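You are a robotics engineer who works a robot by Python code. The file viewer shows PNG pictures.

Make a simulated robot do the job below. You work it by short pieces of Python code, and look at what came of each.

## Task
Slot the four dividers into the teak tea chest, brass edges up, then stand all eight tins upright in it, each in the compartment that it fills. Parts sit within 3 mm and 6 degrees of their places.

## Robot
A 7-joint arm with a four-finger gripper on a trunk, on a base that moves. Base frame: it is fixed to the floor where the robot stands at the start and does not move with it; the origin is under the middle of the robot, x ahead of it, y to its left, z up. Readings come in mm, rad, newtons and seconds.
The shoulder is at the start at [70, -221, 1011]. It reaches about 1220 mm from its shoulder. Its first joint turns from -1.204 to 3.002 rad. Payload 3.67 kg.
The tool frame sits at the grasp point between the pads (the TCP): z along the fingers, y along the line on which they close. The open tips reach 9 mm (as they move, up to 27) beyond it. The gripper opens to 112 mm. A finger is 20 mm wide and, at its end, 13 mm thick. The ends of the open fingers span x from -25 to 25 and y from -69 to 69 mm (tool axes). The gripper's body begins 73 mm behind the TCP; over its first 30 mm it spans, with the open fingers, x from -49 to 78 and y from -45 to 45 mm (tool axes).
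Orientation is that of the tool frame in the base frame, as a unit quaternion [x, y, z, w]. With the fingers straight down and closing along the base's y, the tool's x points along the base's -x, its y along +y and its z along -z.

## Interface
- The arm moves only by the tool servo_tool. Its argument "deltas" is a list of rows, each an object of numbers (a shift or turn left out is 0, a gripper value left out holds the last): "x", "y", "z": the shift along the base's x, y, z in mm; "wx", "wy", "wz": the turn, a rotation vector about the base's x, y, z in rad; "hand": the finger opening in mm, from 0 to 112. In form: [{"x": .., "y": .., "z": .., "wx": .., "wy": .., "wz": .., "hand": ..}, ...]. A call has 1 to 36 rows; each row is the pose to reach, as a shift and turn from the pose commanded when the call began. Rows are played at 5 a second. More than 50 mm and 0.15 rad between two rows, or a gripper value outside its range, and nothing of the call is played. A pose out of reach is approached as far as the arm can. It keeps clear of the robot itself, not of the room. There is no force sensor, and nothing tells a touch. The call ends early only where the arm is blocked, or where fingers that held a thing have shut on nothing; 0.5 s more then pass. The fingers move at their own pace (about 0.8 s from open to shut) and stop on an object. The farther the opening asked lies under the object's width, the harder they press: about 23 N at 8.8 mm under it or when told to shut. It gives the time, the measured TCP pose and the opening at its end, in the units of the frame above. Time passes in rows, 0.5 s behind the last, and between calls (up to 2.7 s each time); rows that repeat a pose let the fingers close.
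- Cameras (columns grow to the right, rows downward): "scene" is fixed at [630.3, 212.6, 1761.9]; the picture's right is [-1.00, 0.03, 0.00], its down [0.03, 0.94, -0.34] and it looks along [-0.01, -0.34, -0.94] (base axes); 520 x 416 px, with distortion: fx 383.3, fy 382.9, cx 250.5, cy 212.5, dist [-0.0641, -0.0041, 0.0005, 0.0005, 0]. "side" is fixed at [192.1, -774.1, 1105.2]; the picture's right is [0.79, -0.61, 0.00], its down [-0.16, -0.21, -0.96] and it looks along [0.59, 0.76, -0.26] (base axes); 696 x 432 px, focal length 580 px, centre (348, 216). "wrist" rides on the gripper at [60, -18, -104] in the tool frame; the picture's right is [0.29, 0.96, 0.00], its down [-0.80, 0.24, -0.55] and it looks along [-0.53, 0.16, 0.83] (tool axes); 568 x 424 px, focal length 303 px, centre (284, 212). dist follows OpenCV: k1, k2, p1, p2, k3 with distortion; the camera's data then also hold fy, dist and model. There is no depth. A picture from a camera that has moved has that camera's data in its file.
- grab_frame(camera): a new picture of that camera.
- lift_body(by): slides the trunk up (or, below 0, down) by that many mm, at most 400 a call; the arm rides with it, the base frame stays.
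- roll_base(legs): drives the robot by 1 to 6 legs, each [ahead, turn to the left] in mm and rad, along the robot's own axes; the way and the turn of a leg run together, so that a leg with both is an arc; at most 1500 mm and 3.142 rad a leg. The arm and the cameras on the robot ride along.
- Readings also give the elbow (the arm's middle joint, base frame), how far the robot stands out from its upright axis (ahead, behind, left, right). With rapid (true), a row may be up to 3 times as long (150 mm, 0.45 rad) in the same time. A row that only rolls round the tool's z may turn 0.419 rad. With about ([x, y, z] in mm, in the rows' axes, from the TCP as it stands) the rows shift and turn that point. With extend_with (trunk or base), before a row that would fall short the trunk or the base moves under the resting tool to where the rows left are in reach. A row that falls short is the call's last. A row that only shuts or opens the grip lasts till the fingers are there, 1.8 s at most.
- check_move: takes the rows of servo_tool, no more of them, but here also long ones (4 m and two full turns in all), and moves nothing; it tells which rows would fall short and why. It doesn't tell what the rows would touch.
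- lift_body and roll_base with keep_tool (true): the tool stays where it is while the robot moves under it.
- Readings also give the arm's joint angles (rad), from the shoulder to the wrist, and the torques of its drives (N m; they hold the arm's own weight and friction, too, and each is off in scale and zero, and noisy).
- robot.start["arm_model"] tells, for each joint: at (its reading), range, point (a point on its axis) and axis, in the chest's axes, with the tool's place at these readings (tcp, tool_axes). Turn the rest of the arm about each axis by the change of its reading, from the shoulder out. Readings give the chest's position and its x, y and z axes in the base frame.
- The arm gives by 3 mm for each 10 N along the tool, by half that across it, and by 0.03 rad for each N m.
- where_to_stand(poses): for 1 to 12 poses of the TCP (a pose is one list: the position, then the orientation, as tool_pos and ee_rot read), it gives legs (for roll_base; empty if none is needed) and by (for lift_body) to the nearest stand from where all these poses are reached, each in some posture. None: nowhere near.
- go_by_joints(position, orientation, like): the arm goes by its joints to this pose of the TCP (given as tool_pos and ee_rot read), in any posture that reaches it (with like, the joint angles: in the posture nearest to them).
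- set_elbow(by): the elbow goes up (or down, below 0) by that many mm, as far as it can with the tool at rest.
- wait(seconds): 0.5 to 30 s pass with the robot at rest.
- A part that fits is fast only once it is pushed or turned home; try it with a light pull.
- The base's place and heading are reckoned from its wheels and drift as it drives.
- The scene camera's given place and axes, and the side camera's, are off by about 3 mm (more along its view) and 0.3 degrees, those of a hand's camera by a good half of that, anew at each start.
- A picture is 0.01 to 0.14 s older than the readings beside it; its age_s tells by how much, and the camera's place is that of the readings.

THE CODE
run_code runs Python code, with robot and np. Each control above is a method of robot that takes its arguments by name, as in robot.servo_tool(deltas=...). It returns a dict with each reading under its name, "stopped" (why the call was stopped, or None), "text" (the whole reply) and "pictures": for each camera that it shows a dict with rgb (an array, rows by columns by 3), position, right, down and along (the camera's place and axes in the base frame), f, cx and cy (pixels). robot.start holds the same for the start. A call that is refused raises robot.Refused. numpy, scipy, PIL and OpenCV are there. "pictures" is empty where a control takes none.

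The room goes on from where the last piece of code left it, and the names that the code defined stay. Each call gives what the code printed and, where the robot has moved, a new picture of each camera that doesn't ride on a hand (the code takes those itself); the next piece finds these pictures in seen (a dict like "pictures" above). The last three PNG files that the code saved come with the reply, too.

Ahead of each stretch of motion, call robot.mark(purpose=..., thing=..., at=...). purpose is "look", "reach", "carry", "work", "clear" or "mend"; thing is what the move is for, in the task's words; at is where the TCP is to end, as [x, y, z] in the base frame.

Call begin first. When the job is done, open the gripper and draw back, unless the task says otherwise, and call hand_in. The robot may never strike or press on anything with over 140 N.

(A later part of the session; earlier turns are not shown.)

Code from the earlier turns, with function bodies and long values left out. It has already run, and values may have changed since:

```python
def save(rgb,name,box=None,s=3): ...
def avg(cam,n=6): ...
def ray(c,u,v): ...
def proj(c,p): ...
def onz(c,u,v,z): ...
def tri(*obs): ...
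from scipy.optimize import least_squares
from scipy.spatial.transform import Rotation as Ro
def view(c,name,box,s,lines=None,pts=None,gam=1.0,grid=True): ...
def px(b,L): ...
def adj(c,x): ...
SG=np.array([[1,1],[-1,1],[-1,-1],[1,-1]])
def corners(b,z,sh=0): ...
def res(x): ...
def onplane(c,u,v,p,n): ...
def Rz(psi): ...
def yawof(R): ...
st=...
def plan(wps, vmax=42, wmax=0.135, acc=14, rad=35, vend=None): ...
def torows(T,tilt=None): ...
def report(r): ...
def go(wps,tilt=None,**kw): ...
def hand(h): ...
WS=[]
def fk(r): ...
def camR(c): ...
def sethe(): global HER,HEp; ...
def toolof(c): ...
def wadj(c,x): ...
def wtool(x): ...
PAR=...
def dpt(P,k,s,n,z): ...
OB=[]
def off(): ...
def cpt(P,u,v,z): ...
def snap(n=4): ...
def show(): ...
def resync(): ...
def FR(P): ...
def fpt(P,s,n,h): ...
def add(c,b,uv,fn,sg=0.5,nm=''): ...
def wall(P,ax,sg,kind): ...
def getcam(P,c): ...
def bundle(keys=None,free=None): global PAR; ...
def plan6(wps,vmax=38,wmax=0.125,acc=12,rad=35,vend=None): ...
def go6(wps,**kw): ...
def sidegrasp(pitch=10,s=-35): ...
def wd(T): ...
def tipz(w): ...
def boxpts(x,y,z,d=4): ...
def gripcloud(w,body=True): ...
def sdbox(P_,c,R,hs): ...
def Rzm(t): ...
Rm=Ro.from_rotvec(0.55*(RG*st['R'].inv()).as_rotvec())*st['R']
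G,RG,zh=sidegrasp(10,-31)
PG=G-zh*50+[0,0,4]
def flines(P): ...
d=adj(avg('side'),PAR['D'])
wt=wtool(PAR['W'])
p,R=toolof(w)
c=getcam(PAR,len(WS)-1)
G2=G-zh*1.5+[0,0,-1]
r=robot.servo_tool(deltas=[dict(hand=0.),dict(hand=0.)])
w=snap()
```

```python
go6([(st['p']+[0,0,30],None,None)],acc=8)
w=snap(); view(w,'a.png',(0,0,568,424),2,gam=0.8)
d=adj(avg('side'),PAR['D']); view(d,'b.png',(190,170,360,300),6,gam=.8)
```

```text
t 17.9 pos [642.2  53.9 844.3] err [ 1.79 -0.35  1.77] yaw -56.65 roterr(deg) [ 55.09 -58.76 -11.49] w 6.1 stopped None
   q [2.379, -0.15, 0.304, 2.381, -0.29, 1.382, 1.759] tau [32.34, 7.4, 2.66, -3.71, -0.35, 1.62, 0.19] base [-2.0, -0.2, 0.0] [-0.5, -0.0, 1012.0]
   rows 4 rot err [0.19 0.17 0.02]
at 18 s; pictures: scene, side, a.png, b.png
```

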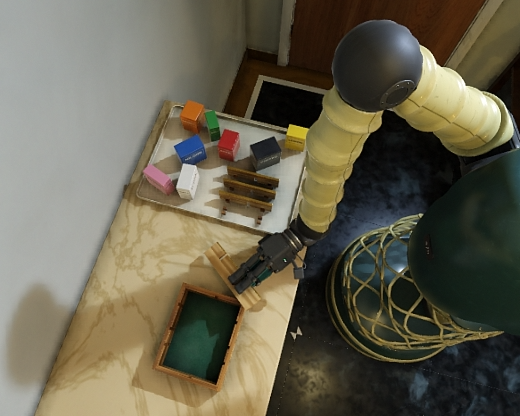

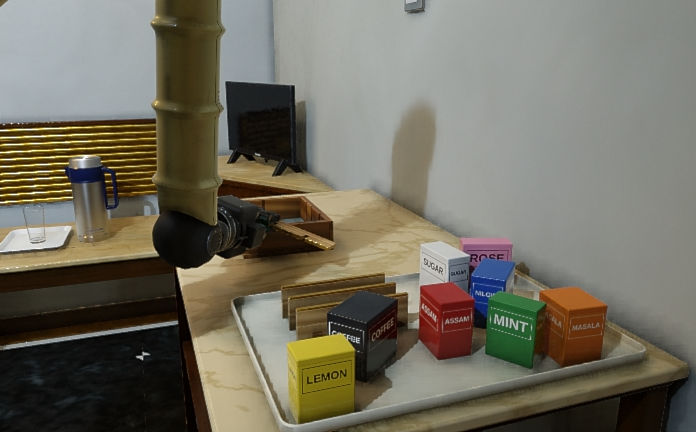

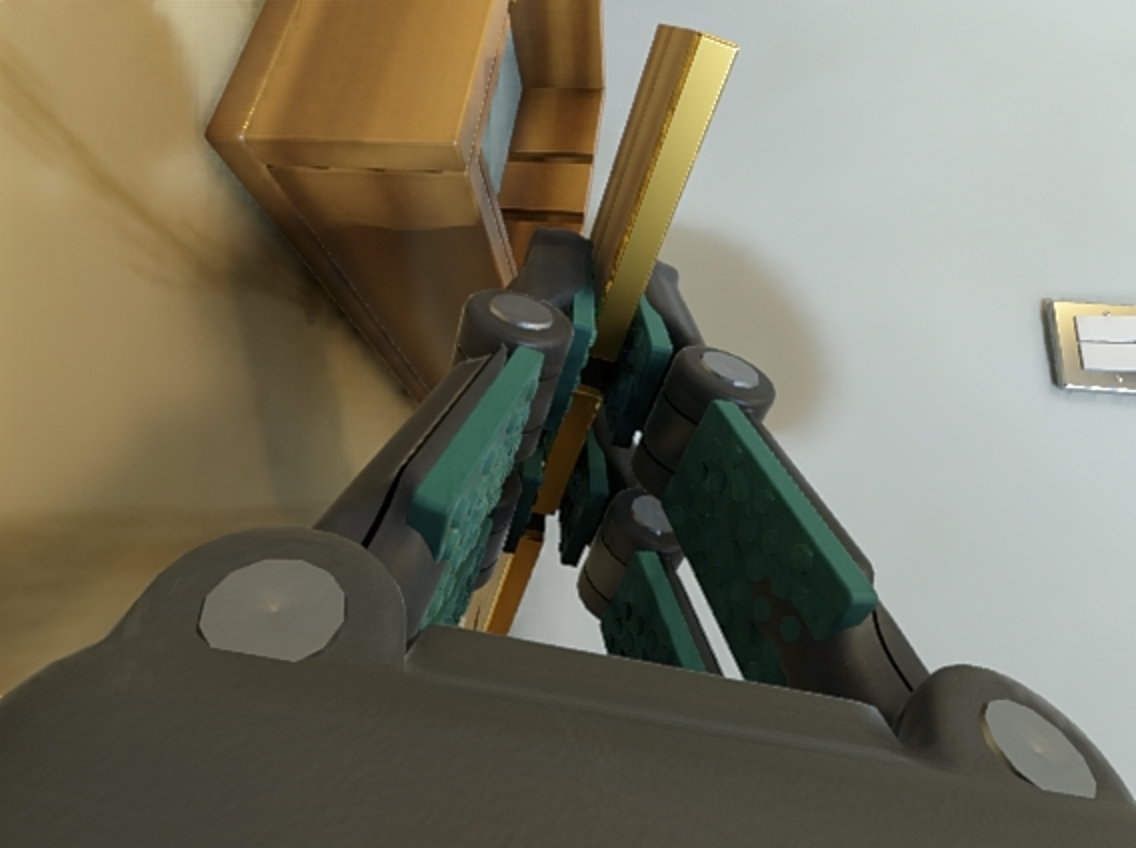

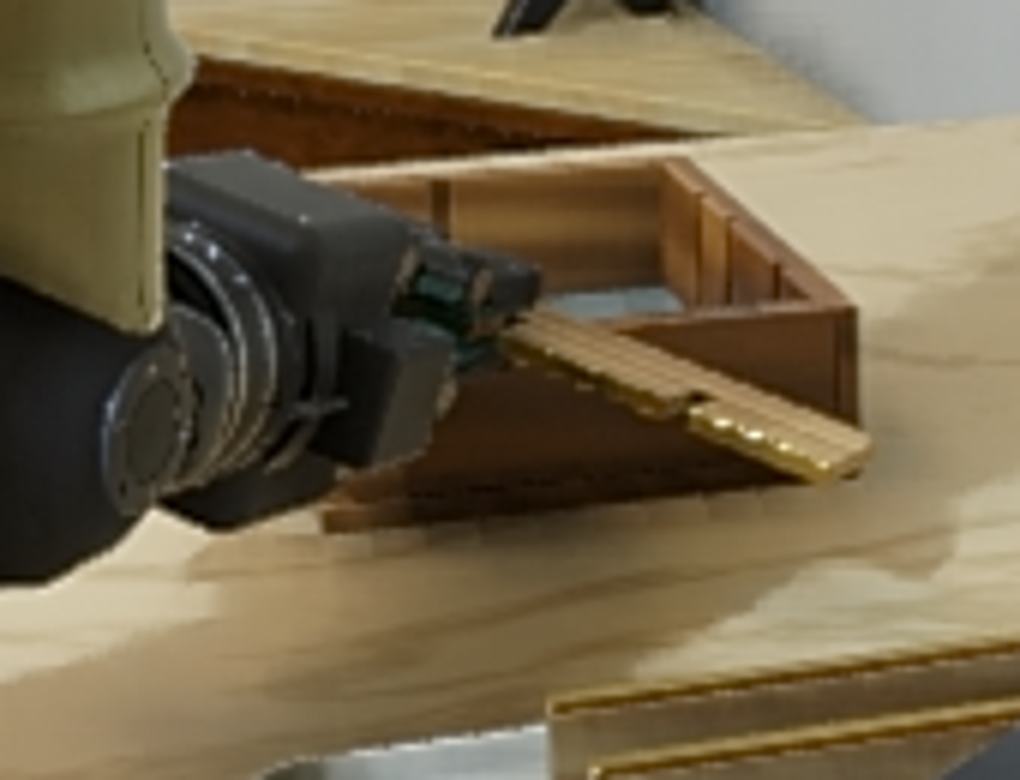

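```python
def hpt(x,s,n,h,sg=-1):
    # point of held divider in tool frame; x: brass mid point, rotvec
    return x[:3]+Ro.from_rotvec(x[3:6]).apply([sg*s,n*PAR['dv'][1]/2,h*PAR['H'][0]])
nl=PAR['nl'];nw=PAR['dv'][4]/2;hl=PAR['dv'][2]/2
L=[((699,32),(-hl,-1,0)),((739,45),(-hl,1,0)),((660,24),(-hl,-1,1)),((589,355),(nl[0]-nw,-1,0)),((613,360),(nl[0]-nw,1,0)),((579,390),(nl[0]+nw,-1,0)),((601,394),(nl[0]+nw,1,0)),((536,511),(nl[1]-nw,-1,0)),((553,514),(nl[1]-nw,1,0)),((529,531),(nl[1]+nw,-1,0)),((544,534),(nl[1]+nw,1,0))]
sol=least_squares(lambda x:np.concatenate([proj(wt,hpt(x,*a))-np.array(uv)/2 for uv,a in L]),[-40,0,-5,0,0,0]); HX=sol.x
print(HX*[1,1,1,57.3,57.3,57.3],np.std(sol.fun))
psiL=np.degrees(PAR['chest'][2])-180
g=cpt(PAR,-HX[0],7.8,880)
Rm=Ro.from_rotvec(0.35*(Rz(psiL)*st['R'].inv()).as_rotvec())*st['R']
wps=[(st['p']+[20,25,50],Rm,None),(g,Rz(psiL),None)]
T,rows=plan6(wps,wmax=0.1,vmax=30,acc=7)
DC=np.array([hpt(HX,s,0,h) for s in np.linspace(-97,97,40) for h in(0,.5,1)])
cl=[sdbox(q[:3]+(Ro.from_rotvec(q[3:6])*st['R']).apply(DC),cpt(PAR,0,0,790),Rzm(PAR['chest'][2]),[106,82,27.5]) for q in T]; print(np.round(cl))
ck=robot.check_move(deltas=rows)['text']; print(ck)
if min(cl)>12 and 'every row' in ck:
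    robot.mark(purpose='carry',thing='long divider',at=[float(g[0]),float(g[1]),812.])
    go6(wps,wmax=0.1,vmax=30,acc=7)
    w=snap(); show(); view(w,'a.png',(0,0,568,424),2,gam=0.8)
    d=adj(avg('side'),PAR['D']); view(d,'b.png',(215,150,345,270),8,gam=.8)
    s=adj(avg('scene'),PAR['S']); view(s,'c.png',(140,270,260,410),7,gam=.8)
```

```text
[-33.04   0.61  -9.23  -0.47   1.47  -0.42] 1.609554004607661
[25. 26. 28. 31. 35. 39. 43. 42. 37. 30. 25. 21. 18. 16. 16. 17. 19. 22. 24. 24.]
every row is in reach
t 24.7 pos [749.7 208.8 880.6] err [ 0.91 -0.59  0.6 ] yaw -108.64 roterr(deg) [0.   0.   0.06] w 6.1 stopped None
   q [2.122, -0.016, 0.986, 1.408, 2.271, 1.175, -0.136] tau [44.51, 8.57, 15.01, -10.68, -0.16, 0.01, 0.13] base [-2.0, -0.2, 0.0] [-0.3, 0.1, 1012.0]
   rows 20 rot err [-0.    0.    0.06]
  view 10 cmd [748.79 209.39 880.  ] -108.71 cam-cmd [ 1.87  0.47 -0.09] yaw -108.74 tilt [-0.06  0.08] | fk-cmd [0.6  0.09 1.66] yaw -108.75
at 25 s; pictures: scene, side, a.png, b.png, c.png
```

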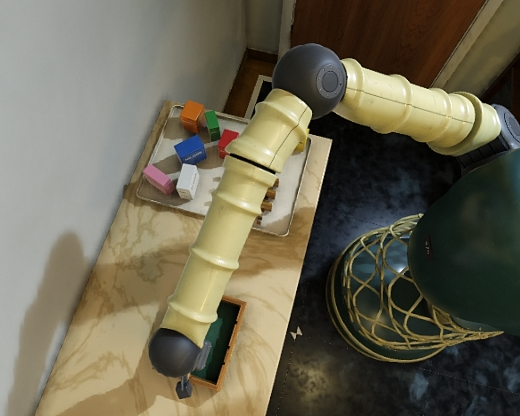

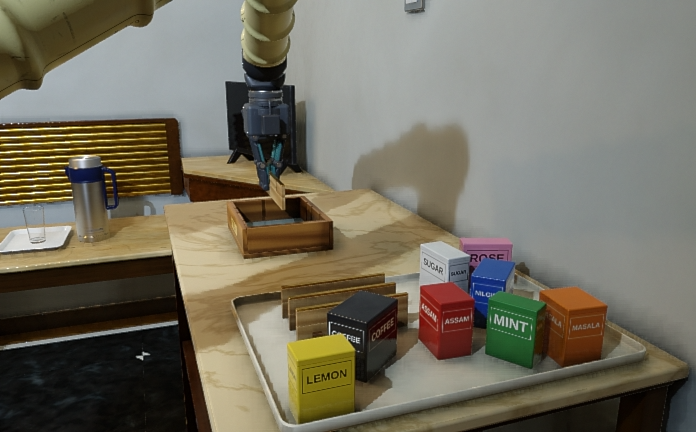

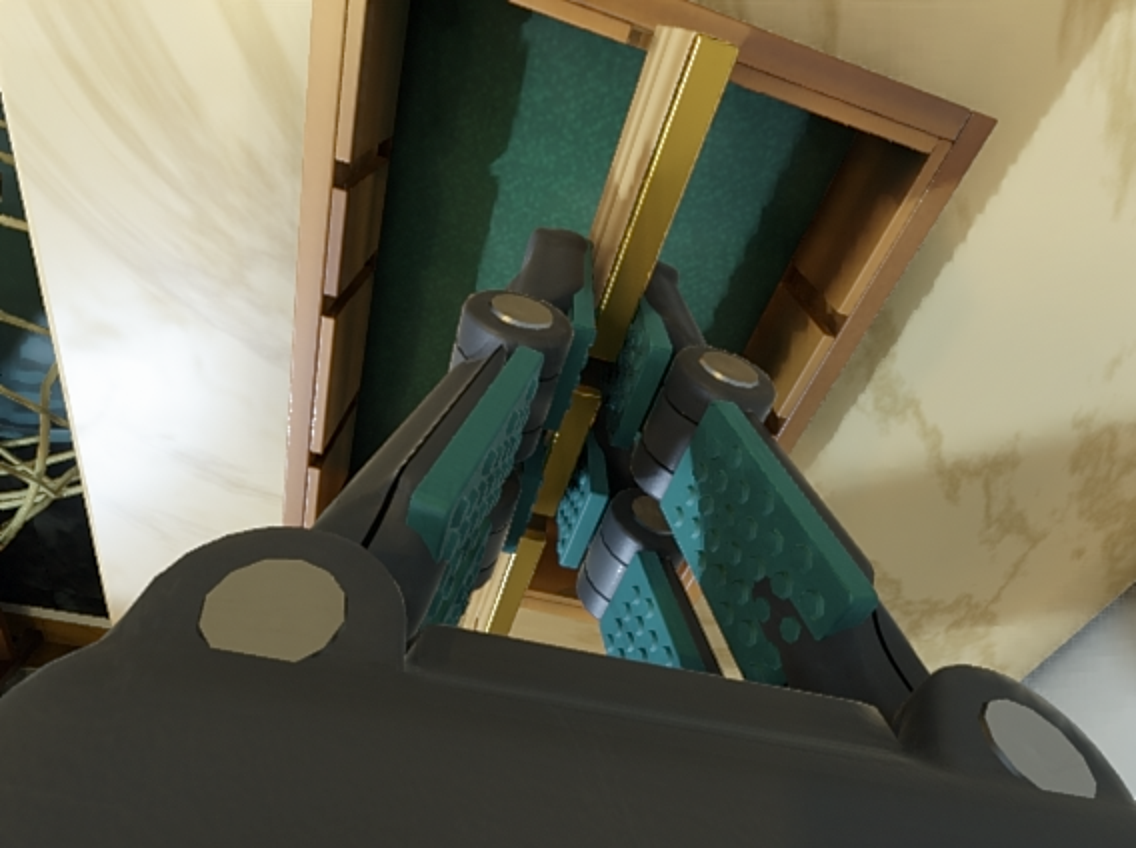

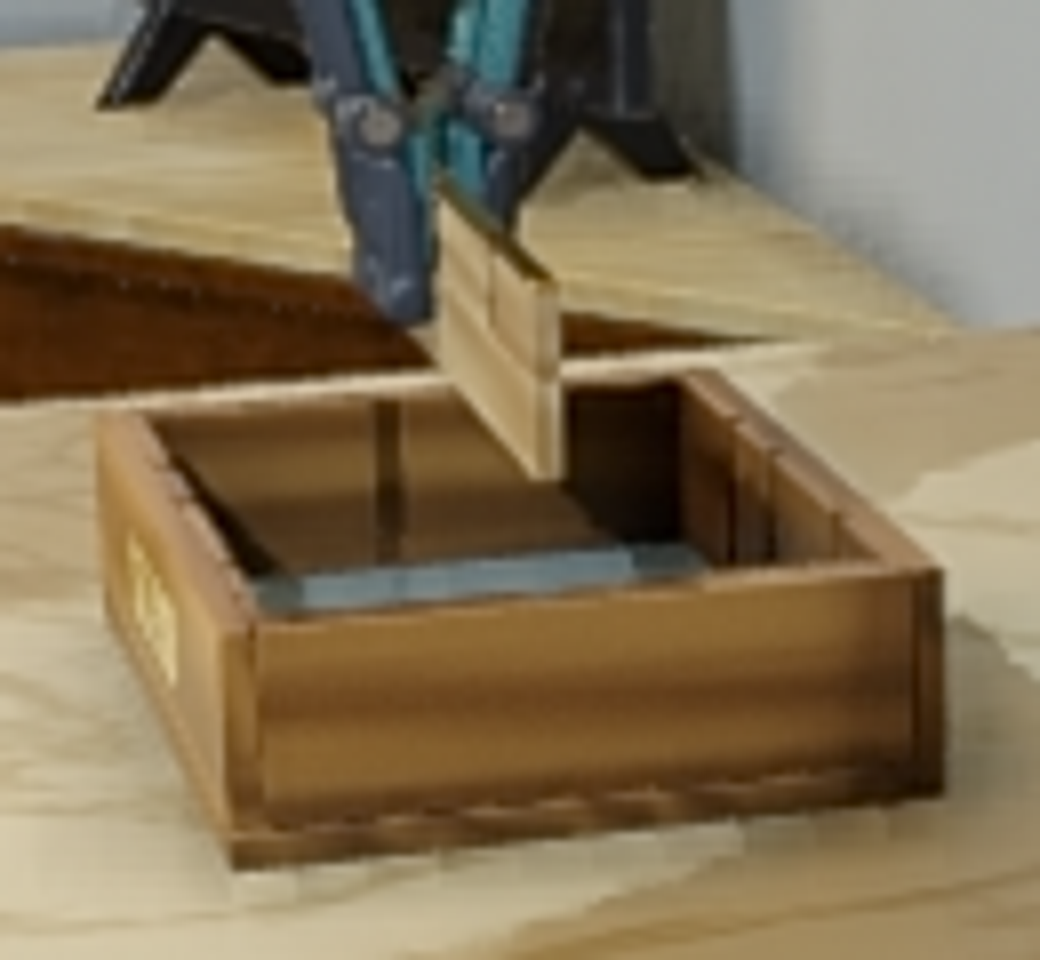

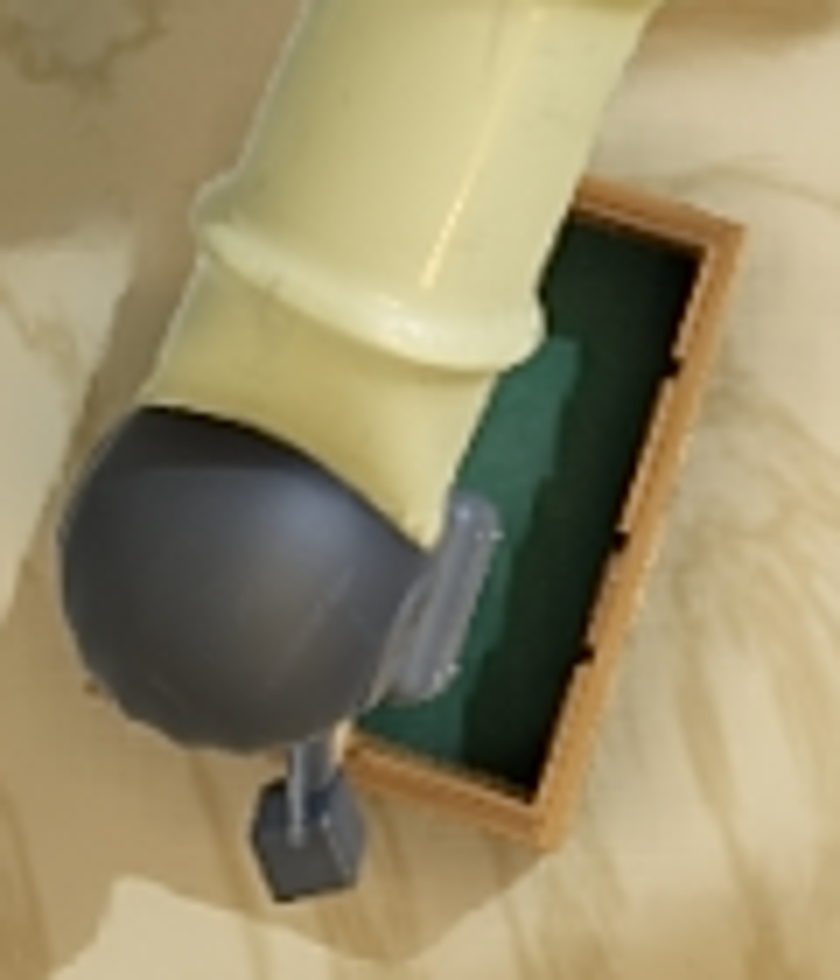

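```python
D10=d
view(w,'a.png',(245,0,505,235),5,gam=0.7)
view(w,'b.png',(135,60,325,325),5,gam=0.6)
view(d,'c.png',(255,165,305,235),16,gam=0.8)
```

```text
at 25 s; pictures: a.png, b.png, c.png
```

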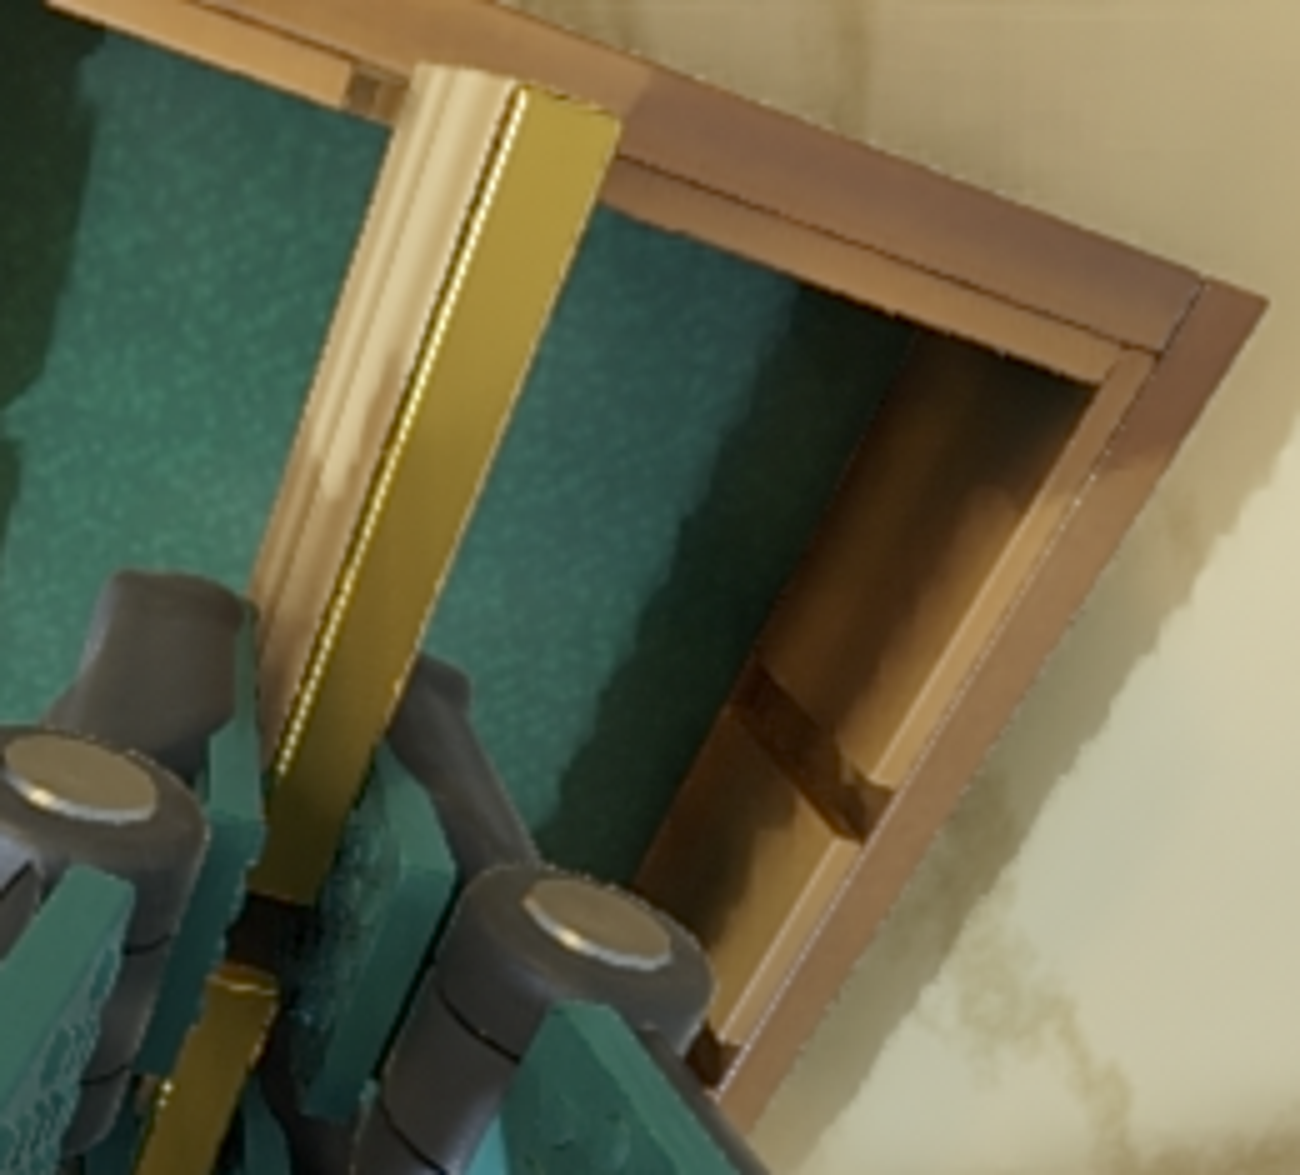

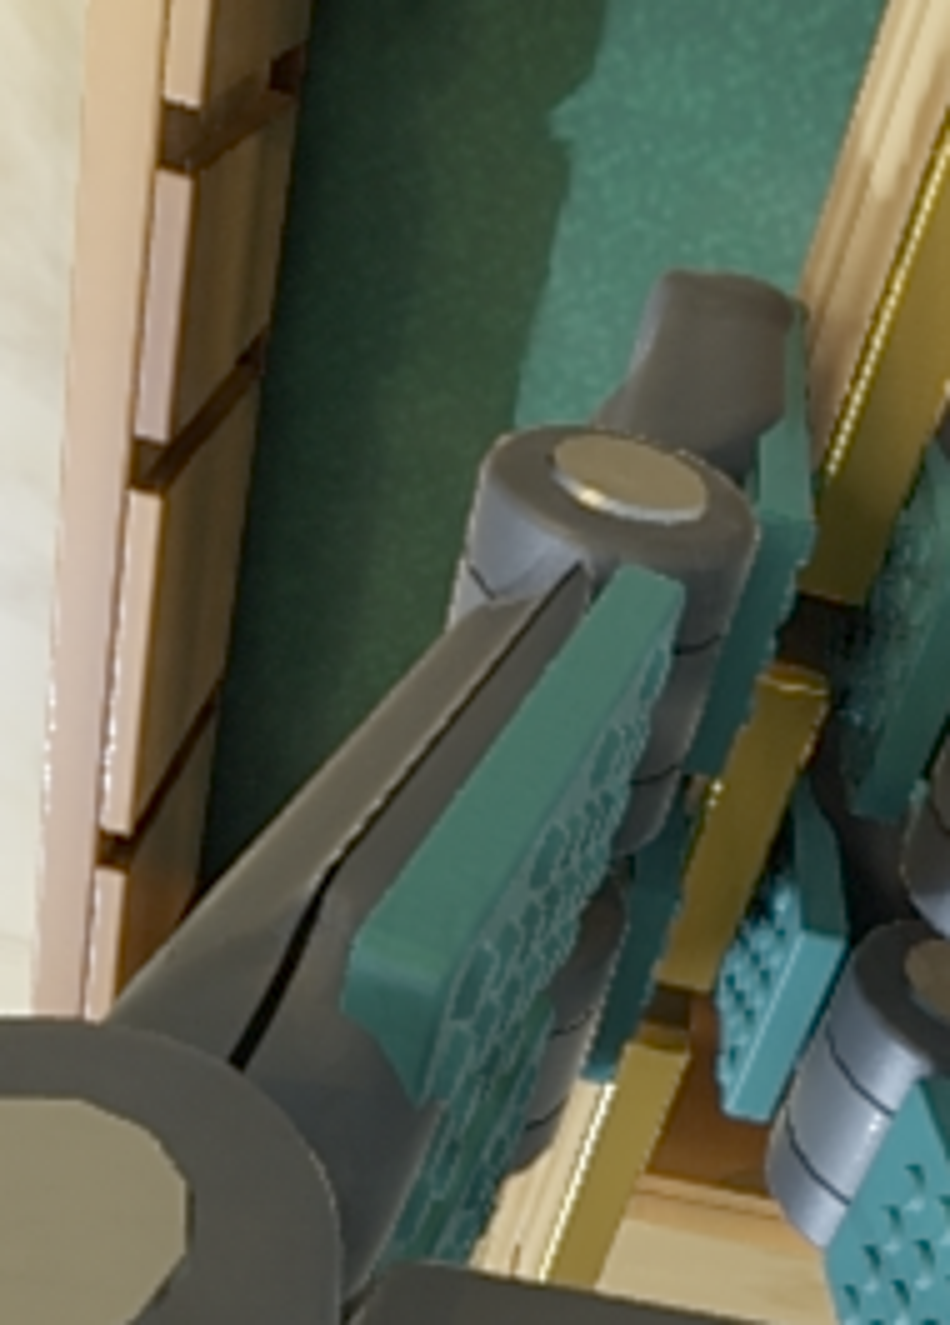

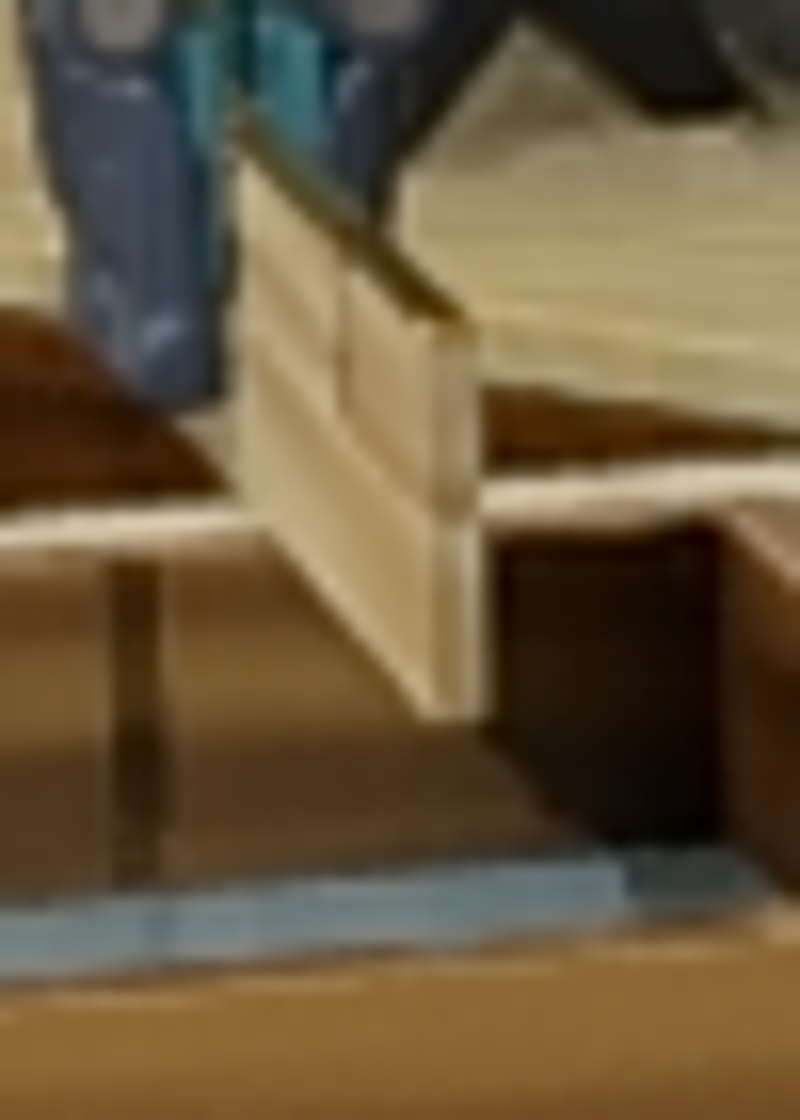

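```python
V=10
def gpt(P,k,s,n,h): # held long divider, chest frame params; n=+1 is +v side
    q=P[k][:3]+Ro.from_rotvec(P[k][3:]).apply([-s,n*P['dv'][1]/2,-h*P['H'][0]]); return cpt(P,*q)
PAR['G']=np.array([0,7.7,889,0,0,0.])
def groove(P,i,e,sg,back): return cpt(P,P['gu'][i]+e*P['ci'][3]/2,sg*(P['ci'][1]+back*P['ci'][2]),P['zc'][0])
def addwalls(V,b,L):
    for ax,sg,kind,U in L:
        for uv in U: add(V,b,uv,lambda P,ax=ax,sg=sg,kind=kind:wall(P,ax,sg,kind),0.4,ax+str(sg)+kind)
b=(245,0,5)
addwalls(V,b,[('u',1,'out',[(1270,297),(497,0)]),('u',1,'seam',[(1160,354),(195,0),(622,155)]),('u',1,'in',[(1098,386),(48,5),(602,203)]),('v',-1,'out',[(1270,297),(748,1132)]),('v',-1,'seam',[(1160,354)]),('v',-1,'in',[(1098,386)])])
for uv,bk in[((352,58),1),((340,108),0)]: add(V,b,uv,lambda P,bk=bk:cpt(P,P['ci'][0]+bk*P['ci'][2],P['gu'][3]+P['ci'][3]/2,P['zc'][0]),0.4,'ge')
for uv,a in[((894,793),(2,1,-1,1)),((864,843),(2,-1,-1,1)),((866,780),(2,1,-1,0)),((835,832),(2,-1,-1,0)),((738,1050),(1,1,-1,1)),((716,1087),(1,-1,-1,1))]: add(V,b,uv,lambda P,a=a:groove(P,*a),0.5,'g')
for uv,n,h in[((521,83),1,0),((623,119),-1,0),((417,62),1,1)]: add(V,b,uv,lambda P,n=n,h=h:gpt(P,'G',-P['dv'][2]/2,n,h),0.5,'Ga')
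for i,uv in enumerate([(250,893),(310,905),(217,978),(278,990)]): add(V,b,uv,lambda P,i=i:gpt(P,'G',P['nl'][0]+(i//2-.5)*P['dv'][4],1-2*(i%2),0),0.7,'Gn')
gl=lambda n,h:(lambda P:np.array([gpt(P,'G',s,n,h) for s in(-40,20)]))
for uv,n,h in[((250,580),1,1),((277,775),1,0),((415,657),-1,0)]: add(V,b,uv,gl(n,h),0.5,'Gl')
b=(135,60,5)
for uv,a in zip([(164,99),(199,108),(158,168),(191,177),(136,437),(166,444),(131,488),(162,495),(101,830),(128,836),(97,866),(124,872)],[(i,e,1,bk) for i in(2,1,0) for e in(1,-1) for bk in(1,0)]): add(V,b,uv,lambda P,a=a:groove(P,*a),0.5,'g+')
addwalls(V,b,[('v',1,'out',[(85,0),(32,1010)]),('v',1,'floor',[(313,0),(199,885)]),('u',-1,'in',[(640,1172),(775,1192)]),('u',-1,'out',[(628,1210),(810,1240)])])
for i,uv in enumerate([(662,983),(706,990),(641,1044),(688,1050)]): add(V,b,uv,lambda P,i=i:gpt(P,'G',P['nl'][1]+(i//2-.5)*P['dv'][4],1-2*(i%2),0),0.7,'Gn2')
for uv,n,h in[((471,1265),1,1),((543,1275),1,0),((594,1285),-1,0)]: add(V,b,uv,gl(n,h),0.5,'Gl2')
b=(255,165,16)
for uv,h in[((456,720),1),((453,320),0)]: add('D',b,uv,lambda P,h=h:gpt(P,'G',P['dv'][2]/2,0,h),0.3,'GD')
add('D',b,(137,890),lambda P:cpt(P,P['ci'][0],P['gu'][3],P['ci'][4]),0.3,'geD2')
sethe();print(HEp)
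bundle(['W','D','S','chest','zc','ci','gu','dv','nl','H','tip','G','v10','v4'])
print(np.degrees(PAR['G'][3:]))
```

```text
[  59.48  -17.73 -104.1 ]
rms 0.854861566121639 [('yellow', 0, array([-0.6, -4.2])), ('Ln', 1, array([-3. ,  0.4])), ('s1line', 1, array([-3.])), ('Gn', 10, array([-3.2, -1.9])), ('Gn', 10, array([-3. , -0.6])), ('u-1in', 10, array([2.5])), ('u-1out', 10, array([3.5])), ('u-1out', 10, array([6.5])), ('Gn2', 10, array([-3.7, -1.9])), ('Gn2', 10, array([-4.2, -1.3])), ('Gl2', 10, array([4.4]))]
W [ 0.88 -1.66  0.19  0.01 -0.01 -0.03] +- [0.42 0.3  1.18 0.08 0.09 0.08]
D [ 0.18 -1.93 -0.49 -0.    0.03  0.17] +- [1.36 1.44 1.43 0.07 0.06 0.08]
S [-0.99  1.25  1.07  0.16  0.06  0.07] +- [2.03 2.07 1.79 0.12 0.12 0.08]
chest [745.78 175.58  71.3  210.35 164.38] +- [0.59 0.6  0.11 0.63 0.48]
zc [817.28 762.45] +- [1.39 1.53]
ci [ 93.43  70.51   3.96   6.87 772.58] +- [0.28 0.21 0.1  0.13 1.51]
gu [-51.99   6.8   44.51   8.2 ] +- [0.28 0.2  0.21 0.21]
dv [810.43   5.46 194.13 148.32   7.53] +- [1.34 0.12 0.59 0.52 0.15]
nl [-44.87  -7.14  51.63] +- [0.32 0.3  0.36]
H [45.32] +- [0.5]
tip [ 7.08 24.59  0.43 25.  ] +- [1.45 1.73 0.32 1.  ]
G [  0.28   6.24 889.99   0.01  -0.02  -0.  ] +- [0.34 0.23 1.32 0.   0.   0.  ]
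v10 [-0.16 -0.14  0.05 -0.08  0.01  0.06] +- [0.59 0.57 0.48 0.11 0.08 0.08]
v4 [ 0.67 -0.06  0.12 -0.   -0.02 -0.03] +- [0.6  0.51 0.48 0.08 0.08 0.08]
[ 0.62 -0.88 -0.01]
at 25 s; pictures: none, as the robot has not moved
```

```python
OB=[o for o in OB if not(o[0]==10 and o[4] in('Gl','Gl2','u-1out','u-1in','Ga'))]
b=(245,0,5)
for uv,n,h in[((521,83),1,0.04),((623,119),-1,0),((417,62),1,1)]: add(V,b,uv,lambda P,n=n,h=h:gpt(P,'G',-P['dv'][2]/2,n,h),0.5,'Ga')
for uv,n,h in[((250,580),1,1),((275,775),1,0.04),((415,657),-1,0)]: add(V,b,uv,gl(n,h),0.5,'Gl')
b=(135,60,5)
for uv,n,h in[((541,1275),1,0.04),((594,1285),-1,0)]: add(V,b,uv,gl(n,h),0.5,'Gl2')
bundle(['W','chest','zc','ci','gu','dv','nl','H','G','v10'])
print(np.degrees(PAR['G'][3:]))
def chestlines(P):
    L=[];z=P['zc'][0]
    for U,Vv,zz in[(P['chest'][3]/2,P['chest'][4]/2,z),(P['ci'][0],P['ci'][1],z)]:
        c=[cpt(P,a*U,b*Vv,zz) for a,b in SG]; L+=[(c[i],c[(i+1)%4]) for i in range(4)]
    for sg in(-1,1):
        for e in(-1,1):
            for i in range(3): L.append((groove(P,i,e,sg,0),groove(P,i,e,sg,1)))
            L.append(tuple(cpt(P,sg*(P['ci'][0]+k*P['ci'][2]),P['gu'][3]+e*P['ci'][3]/2,z) for k in(0,1)))
    return L
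def glines(P,k):
    L=[]
    for n in(-1,1):
        c=[gpt(P,k,a*P['dv'][2]/2,n,h) for a,h in[(-1,0),(1,0),(1,1),(-1,1)]]; L+=[(c[i],c[(i+1)%4]) for i in range(4)]
    return L
view(getcam(PAR,10),'a.png',(200,0,400,330),4,gam=.7,lines=chestlines(PAR)+glines(PAR,'G'))
dd=getcam(PAR,'D');dd['rgb']=D10['rgb']
view(dd,'b.png',(220,165,340,260),10,gam=.8,lines=chestlines(PAR)+glines(PAR,'G'))
def tochest(p):
    x,y,t=PAR['chest'][:3]; return (np.asarray(p)-[x,y,0])@Rzm(t)
for s_ in(-97,97): print([tochest(gpt(PAR,'G',s_,0,h)) for h in(0,1)])
```

```text
rms 0.7583610010305541 [('yellow', 0, array([-0.6, -4.1])), ('Ln', 1, array([-2.7,  0.5])), ('s1line', 1, array([-3.2])), ('u-1seam', 4, array([2.7])), ('Gn', 10, array([-2.5, -1.8])), ('Gn2', 10, array([-3.1, -1.7])), ('Gn2', 10, array([-3.6, -1.1]))]
W [ 0.69 -1.58  0.15  0.04  0.04 -0.03] +- [0.42 0.3  1.18 0.08 0.09 0.08]
chest [745.8  175.5   71.24 210.89 164.21] +- [0.58 0.6  0.1  0.63 0.48]
zc [817.29 762.55] +- [1.39 1.53]
ci [ 93.64  70.46   3.95   6.85 772.49] +- [0.29 0.21 0.1  0.13 1.51]
gu [-51.69   7.05  44.76   8.23] +- [0.28 0.2  0.22 0.21]
dv [810.44   5.36 193.97 148.3    7.52] +- [1.34 0.11 0.58 0.52 0.15]
nl [-44.83  -7.12  51.62] +- [0.31 0.29 0.36]
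H [45.28] +- [0.48]
G [  0.44   6.03 889.89   0.01  -0.02   0.  ] +- [0.33 0.23 1.32 0.   0.   0.  ]
v10 [ 0.   -0.18  0.   -0.01  0.01  0.02] +- [0.57 0.57 0.48 0.08 0.08 0.07]
[ 0.76 -0.94  0.06]
[array([ 97.42,   6.11, 891.49]), array([ 98.17,   6.72, 846.22])]
[array([-96.55,   5.95, 888.3 ]), array([-95.81,   6.55, 843.03])]
at 25 s; pictures: a.png, b.png
```

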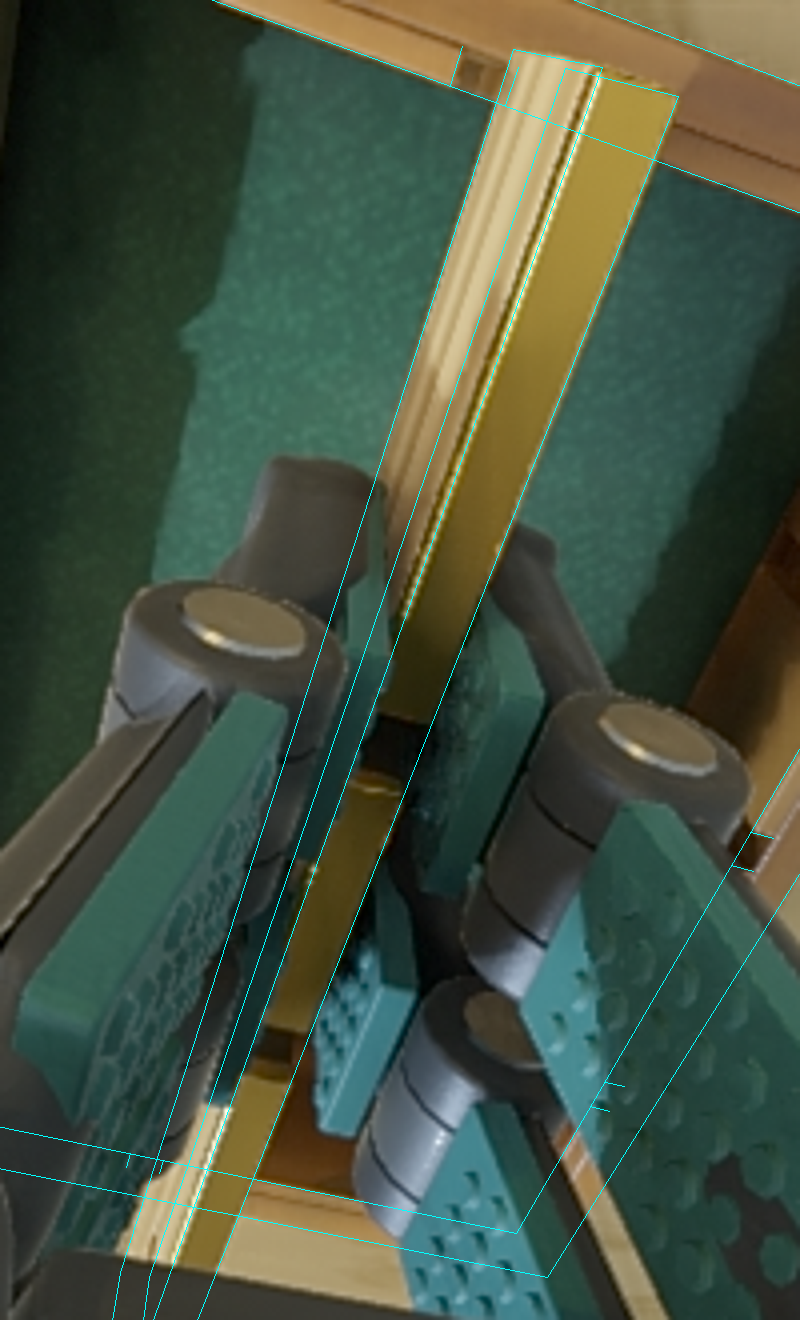

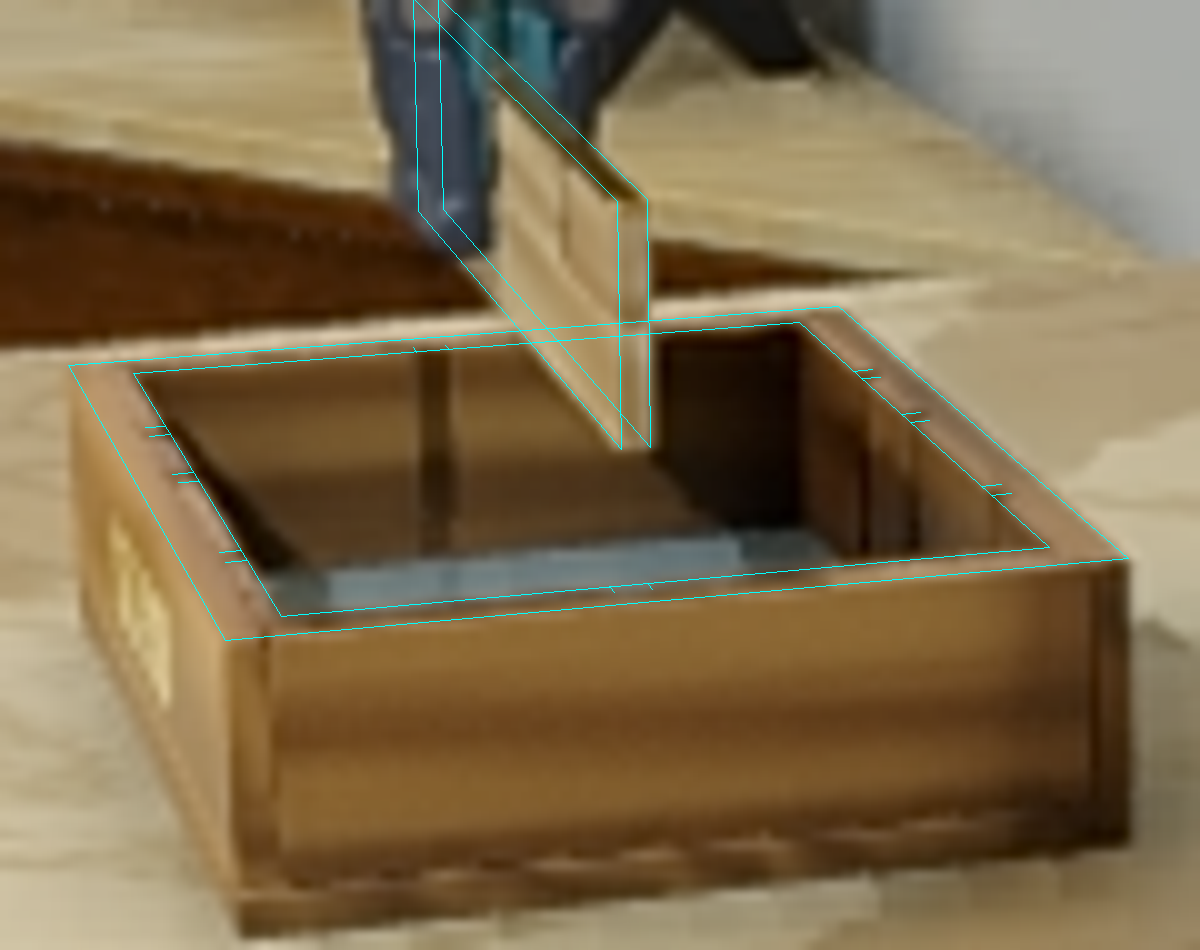

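```python
idx=[i for i,o in enumerate(OB) if o[4] in('Gn','Gn2')]
OB=[o for i,o in enumerate(OB) if i not in idx[0::2]]
bundle(['W','chest','ci','gu','dv','H','G','v10']); print(np.degrees(PAR['G'][3:]))
def toolest(V):
    c=WS[V]; p,R=toolof(c); x=PAR.get('v%d'%V,np.zeros(6)); dR=Ro.from_rotvec(x[3:])
    return c['position']+x[:3]+dR.apply(p-c['position']),dR*R
RC=Rzm(PAR['chest'][2])
p,R=toolest(10)
dR=Ro.from_rotvec(RC@(-PAR['G'][3:]*[0.6,1,1]))
bot=gpt(PAR,'G',0,0,1); goal=cpt(PAR,0,PAR['gu'][3],PAR['zc'][0]+3)
pn=goal+dR.apply(p-bot); print('move',pn-p,(pn-p)@RC)
HELD=[R.inv().apply(gpt(PAR,'G',s_,0,h)-p) for s_ in(-97,97) for h in(0,1)]; print(HELD)
go6([(st['p']+pn-p,dR*st['R'],None)],acc=6,vend=4)
w=snap(); show()
d=adj(avg('side'),PAR['D'])
view(getcam(PAR,len(WS)-1),'a.png',(0,0,568,424),2,gam=.7,lines=chestlines(PAR))
view(w,'b.png',(280,0,400,70),10,gam=.8)
view(d,'c.png',(255,180,305,240),16,gam=0.8)
```

```text
rms 0.709998088860619 [('yellow', 0, array([-0.6, -4.1])), ('Ln', 1, array([-3. ,  0.4])), ('s1line', 1, array([-2.9])), ('u-1seam', 4, array([2.7]))]
W [ 0.7  -1.57  0.15  0.04  0.04 -0.03] +- [0.42 0.31 1.18 0.09 0.09 0.08]
chest [745.82 175.5   71.25 210.9  164.24] +- [0.58 0.6  0.1  0.63 0.48]
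ci [ 93.65  70.47   3.95   6.85 772.43] +- [0.29 0.21 0.1  0.13 1.51]
gu [-51.72   7.03  44.76   8.22] +- [0.28 0.2  0.22 0.21]
dv [810.38   5.47 193.99 148.32   7.53] +- [1.34 0.11 0.58 0.52 0.15]
H [45.23] +- [0.48]
G [  0.45   6.19 889.73   0.01  -0.02  -0.  ] +- [0.33 0.24 1.32 0.   0.   0.  ]
v10 [ 0.03 -0.18 -0.   -0.01  0.02  0.03] +- [0.57 0.57 0.48 0.08 0.08 0.07]
[ 0.61 -0.92 -0.05]
move [ -1.91   0.01 -24.78] [ -0.61   1.81 -24.78]
[array([ 63.85,   0.17, -11.22]), array([64.55, -0.23, 34.  ]), array([-130.12,   -0.17,   -8.23]), array([-129.43,   -0.58,   36.99])]
t 26.2 pos [749.2 209.1 854.8] err [ 2.31 -0.29 -0.42] yaw -108.65 roterr(deg) [-0.99 -0.    0.01] w 6.1 stopped None
   q [2.11, -0.035, 0.956, 1.415, 2.265, 1.15, -0.129] tau [43.54, 8.7, 14.89, -11.43, 0.09, 0.02, 0.1] base [-2.0, -0.2, 0.0] [-0.1, -0.1, 1009.7]
   rows 5 rot err [0.   0.05 0.01]
  view 11 cmd [746.89 209.39 855.22] -108.66 cam-cmd [ 1.86  2.01 -0.37] yaw -108.67 tilt [-0.01 -0.87] | fk-cmd [ 0.92 -0.43 -0.84] yaw -108.69
at 26 s; pictures: scene, side, a.png, b.png, c.png
```

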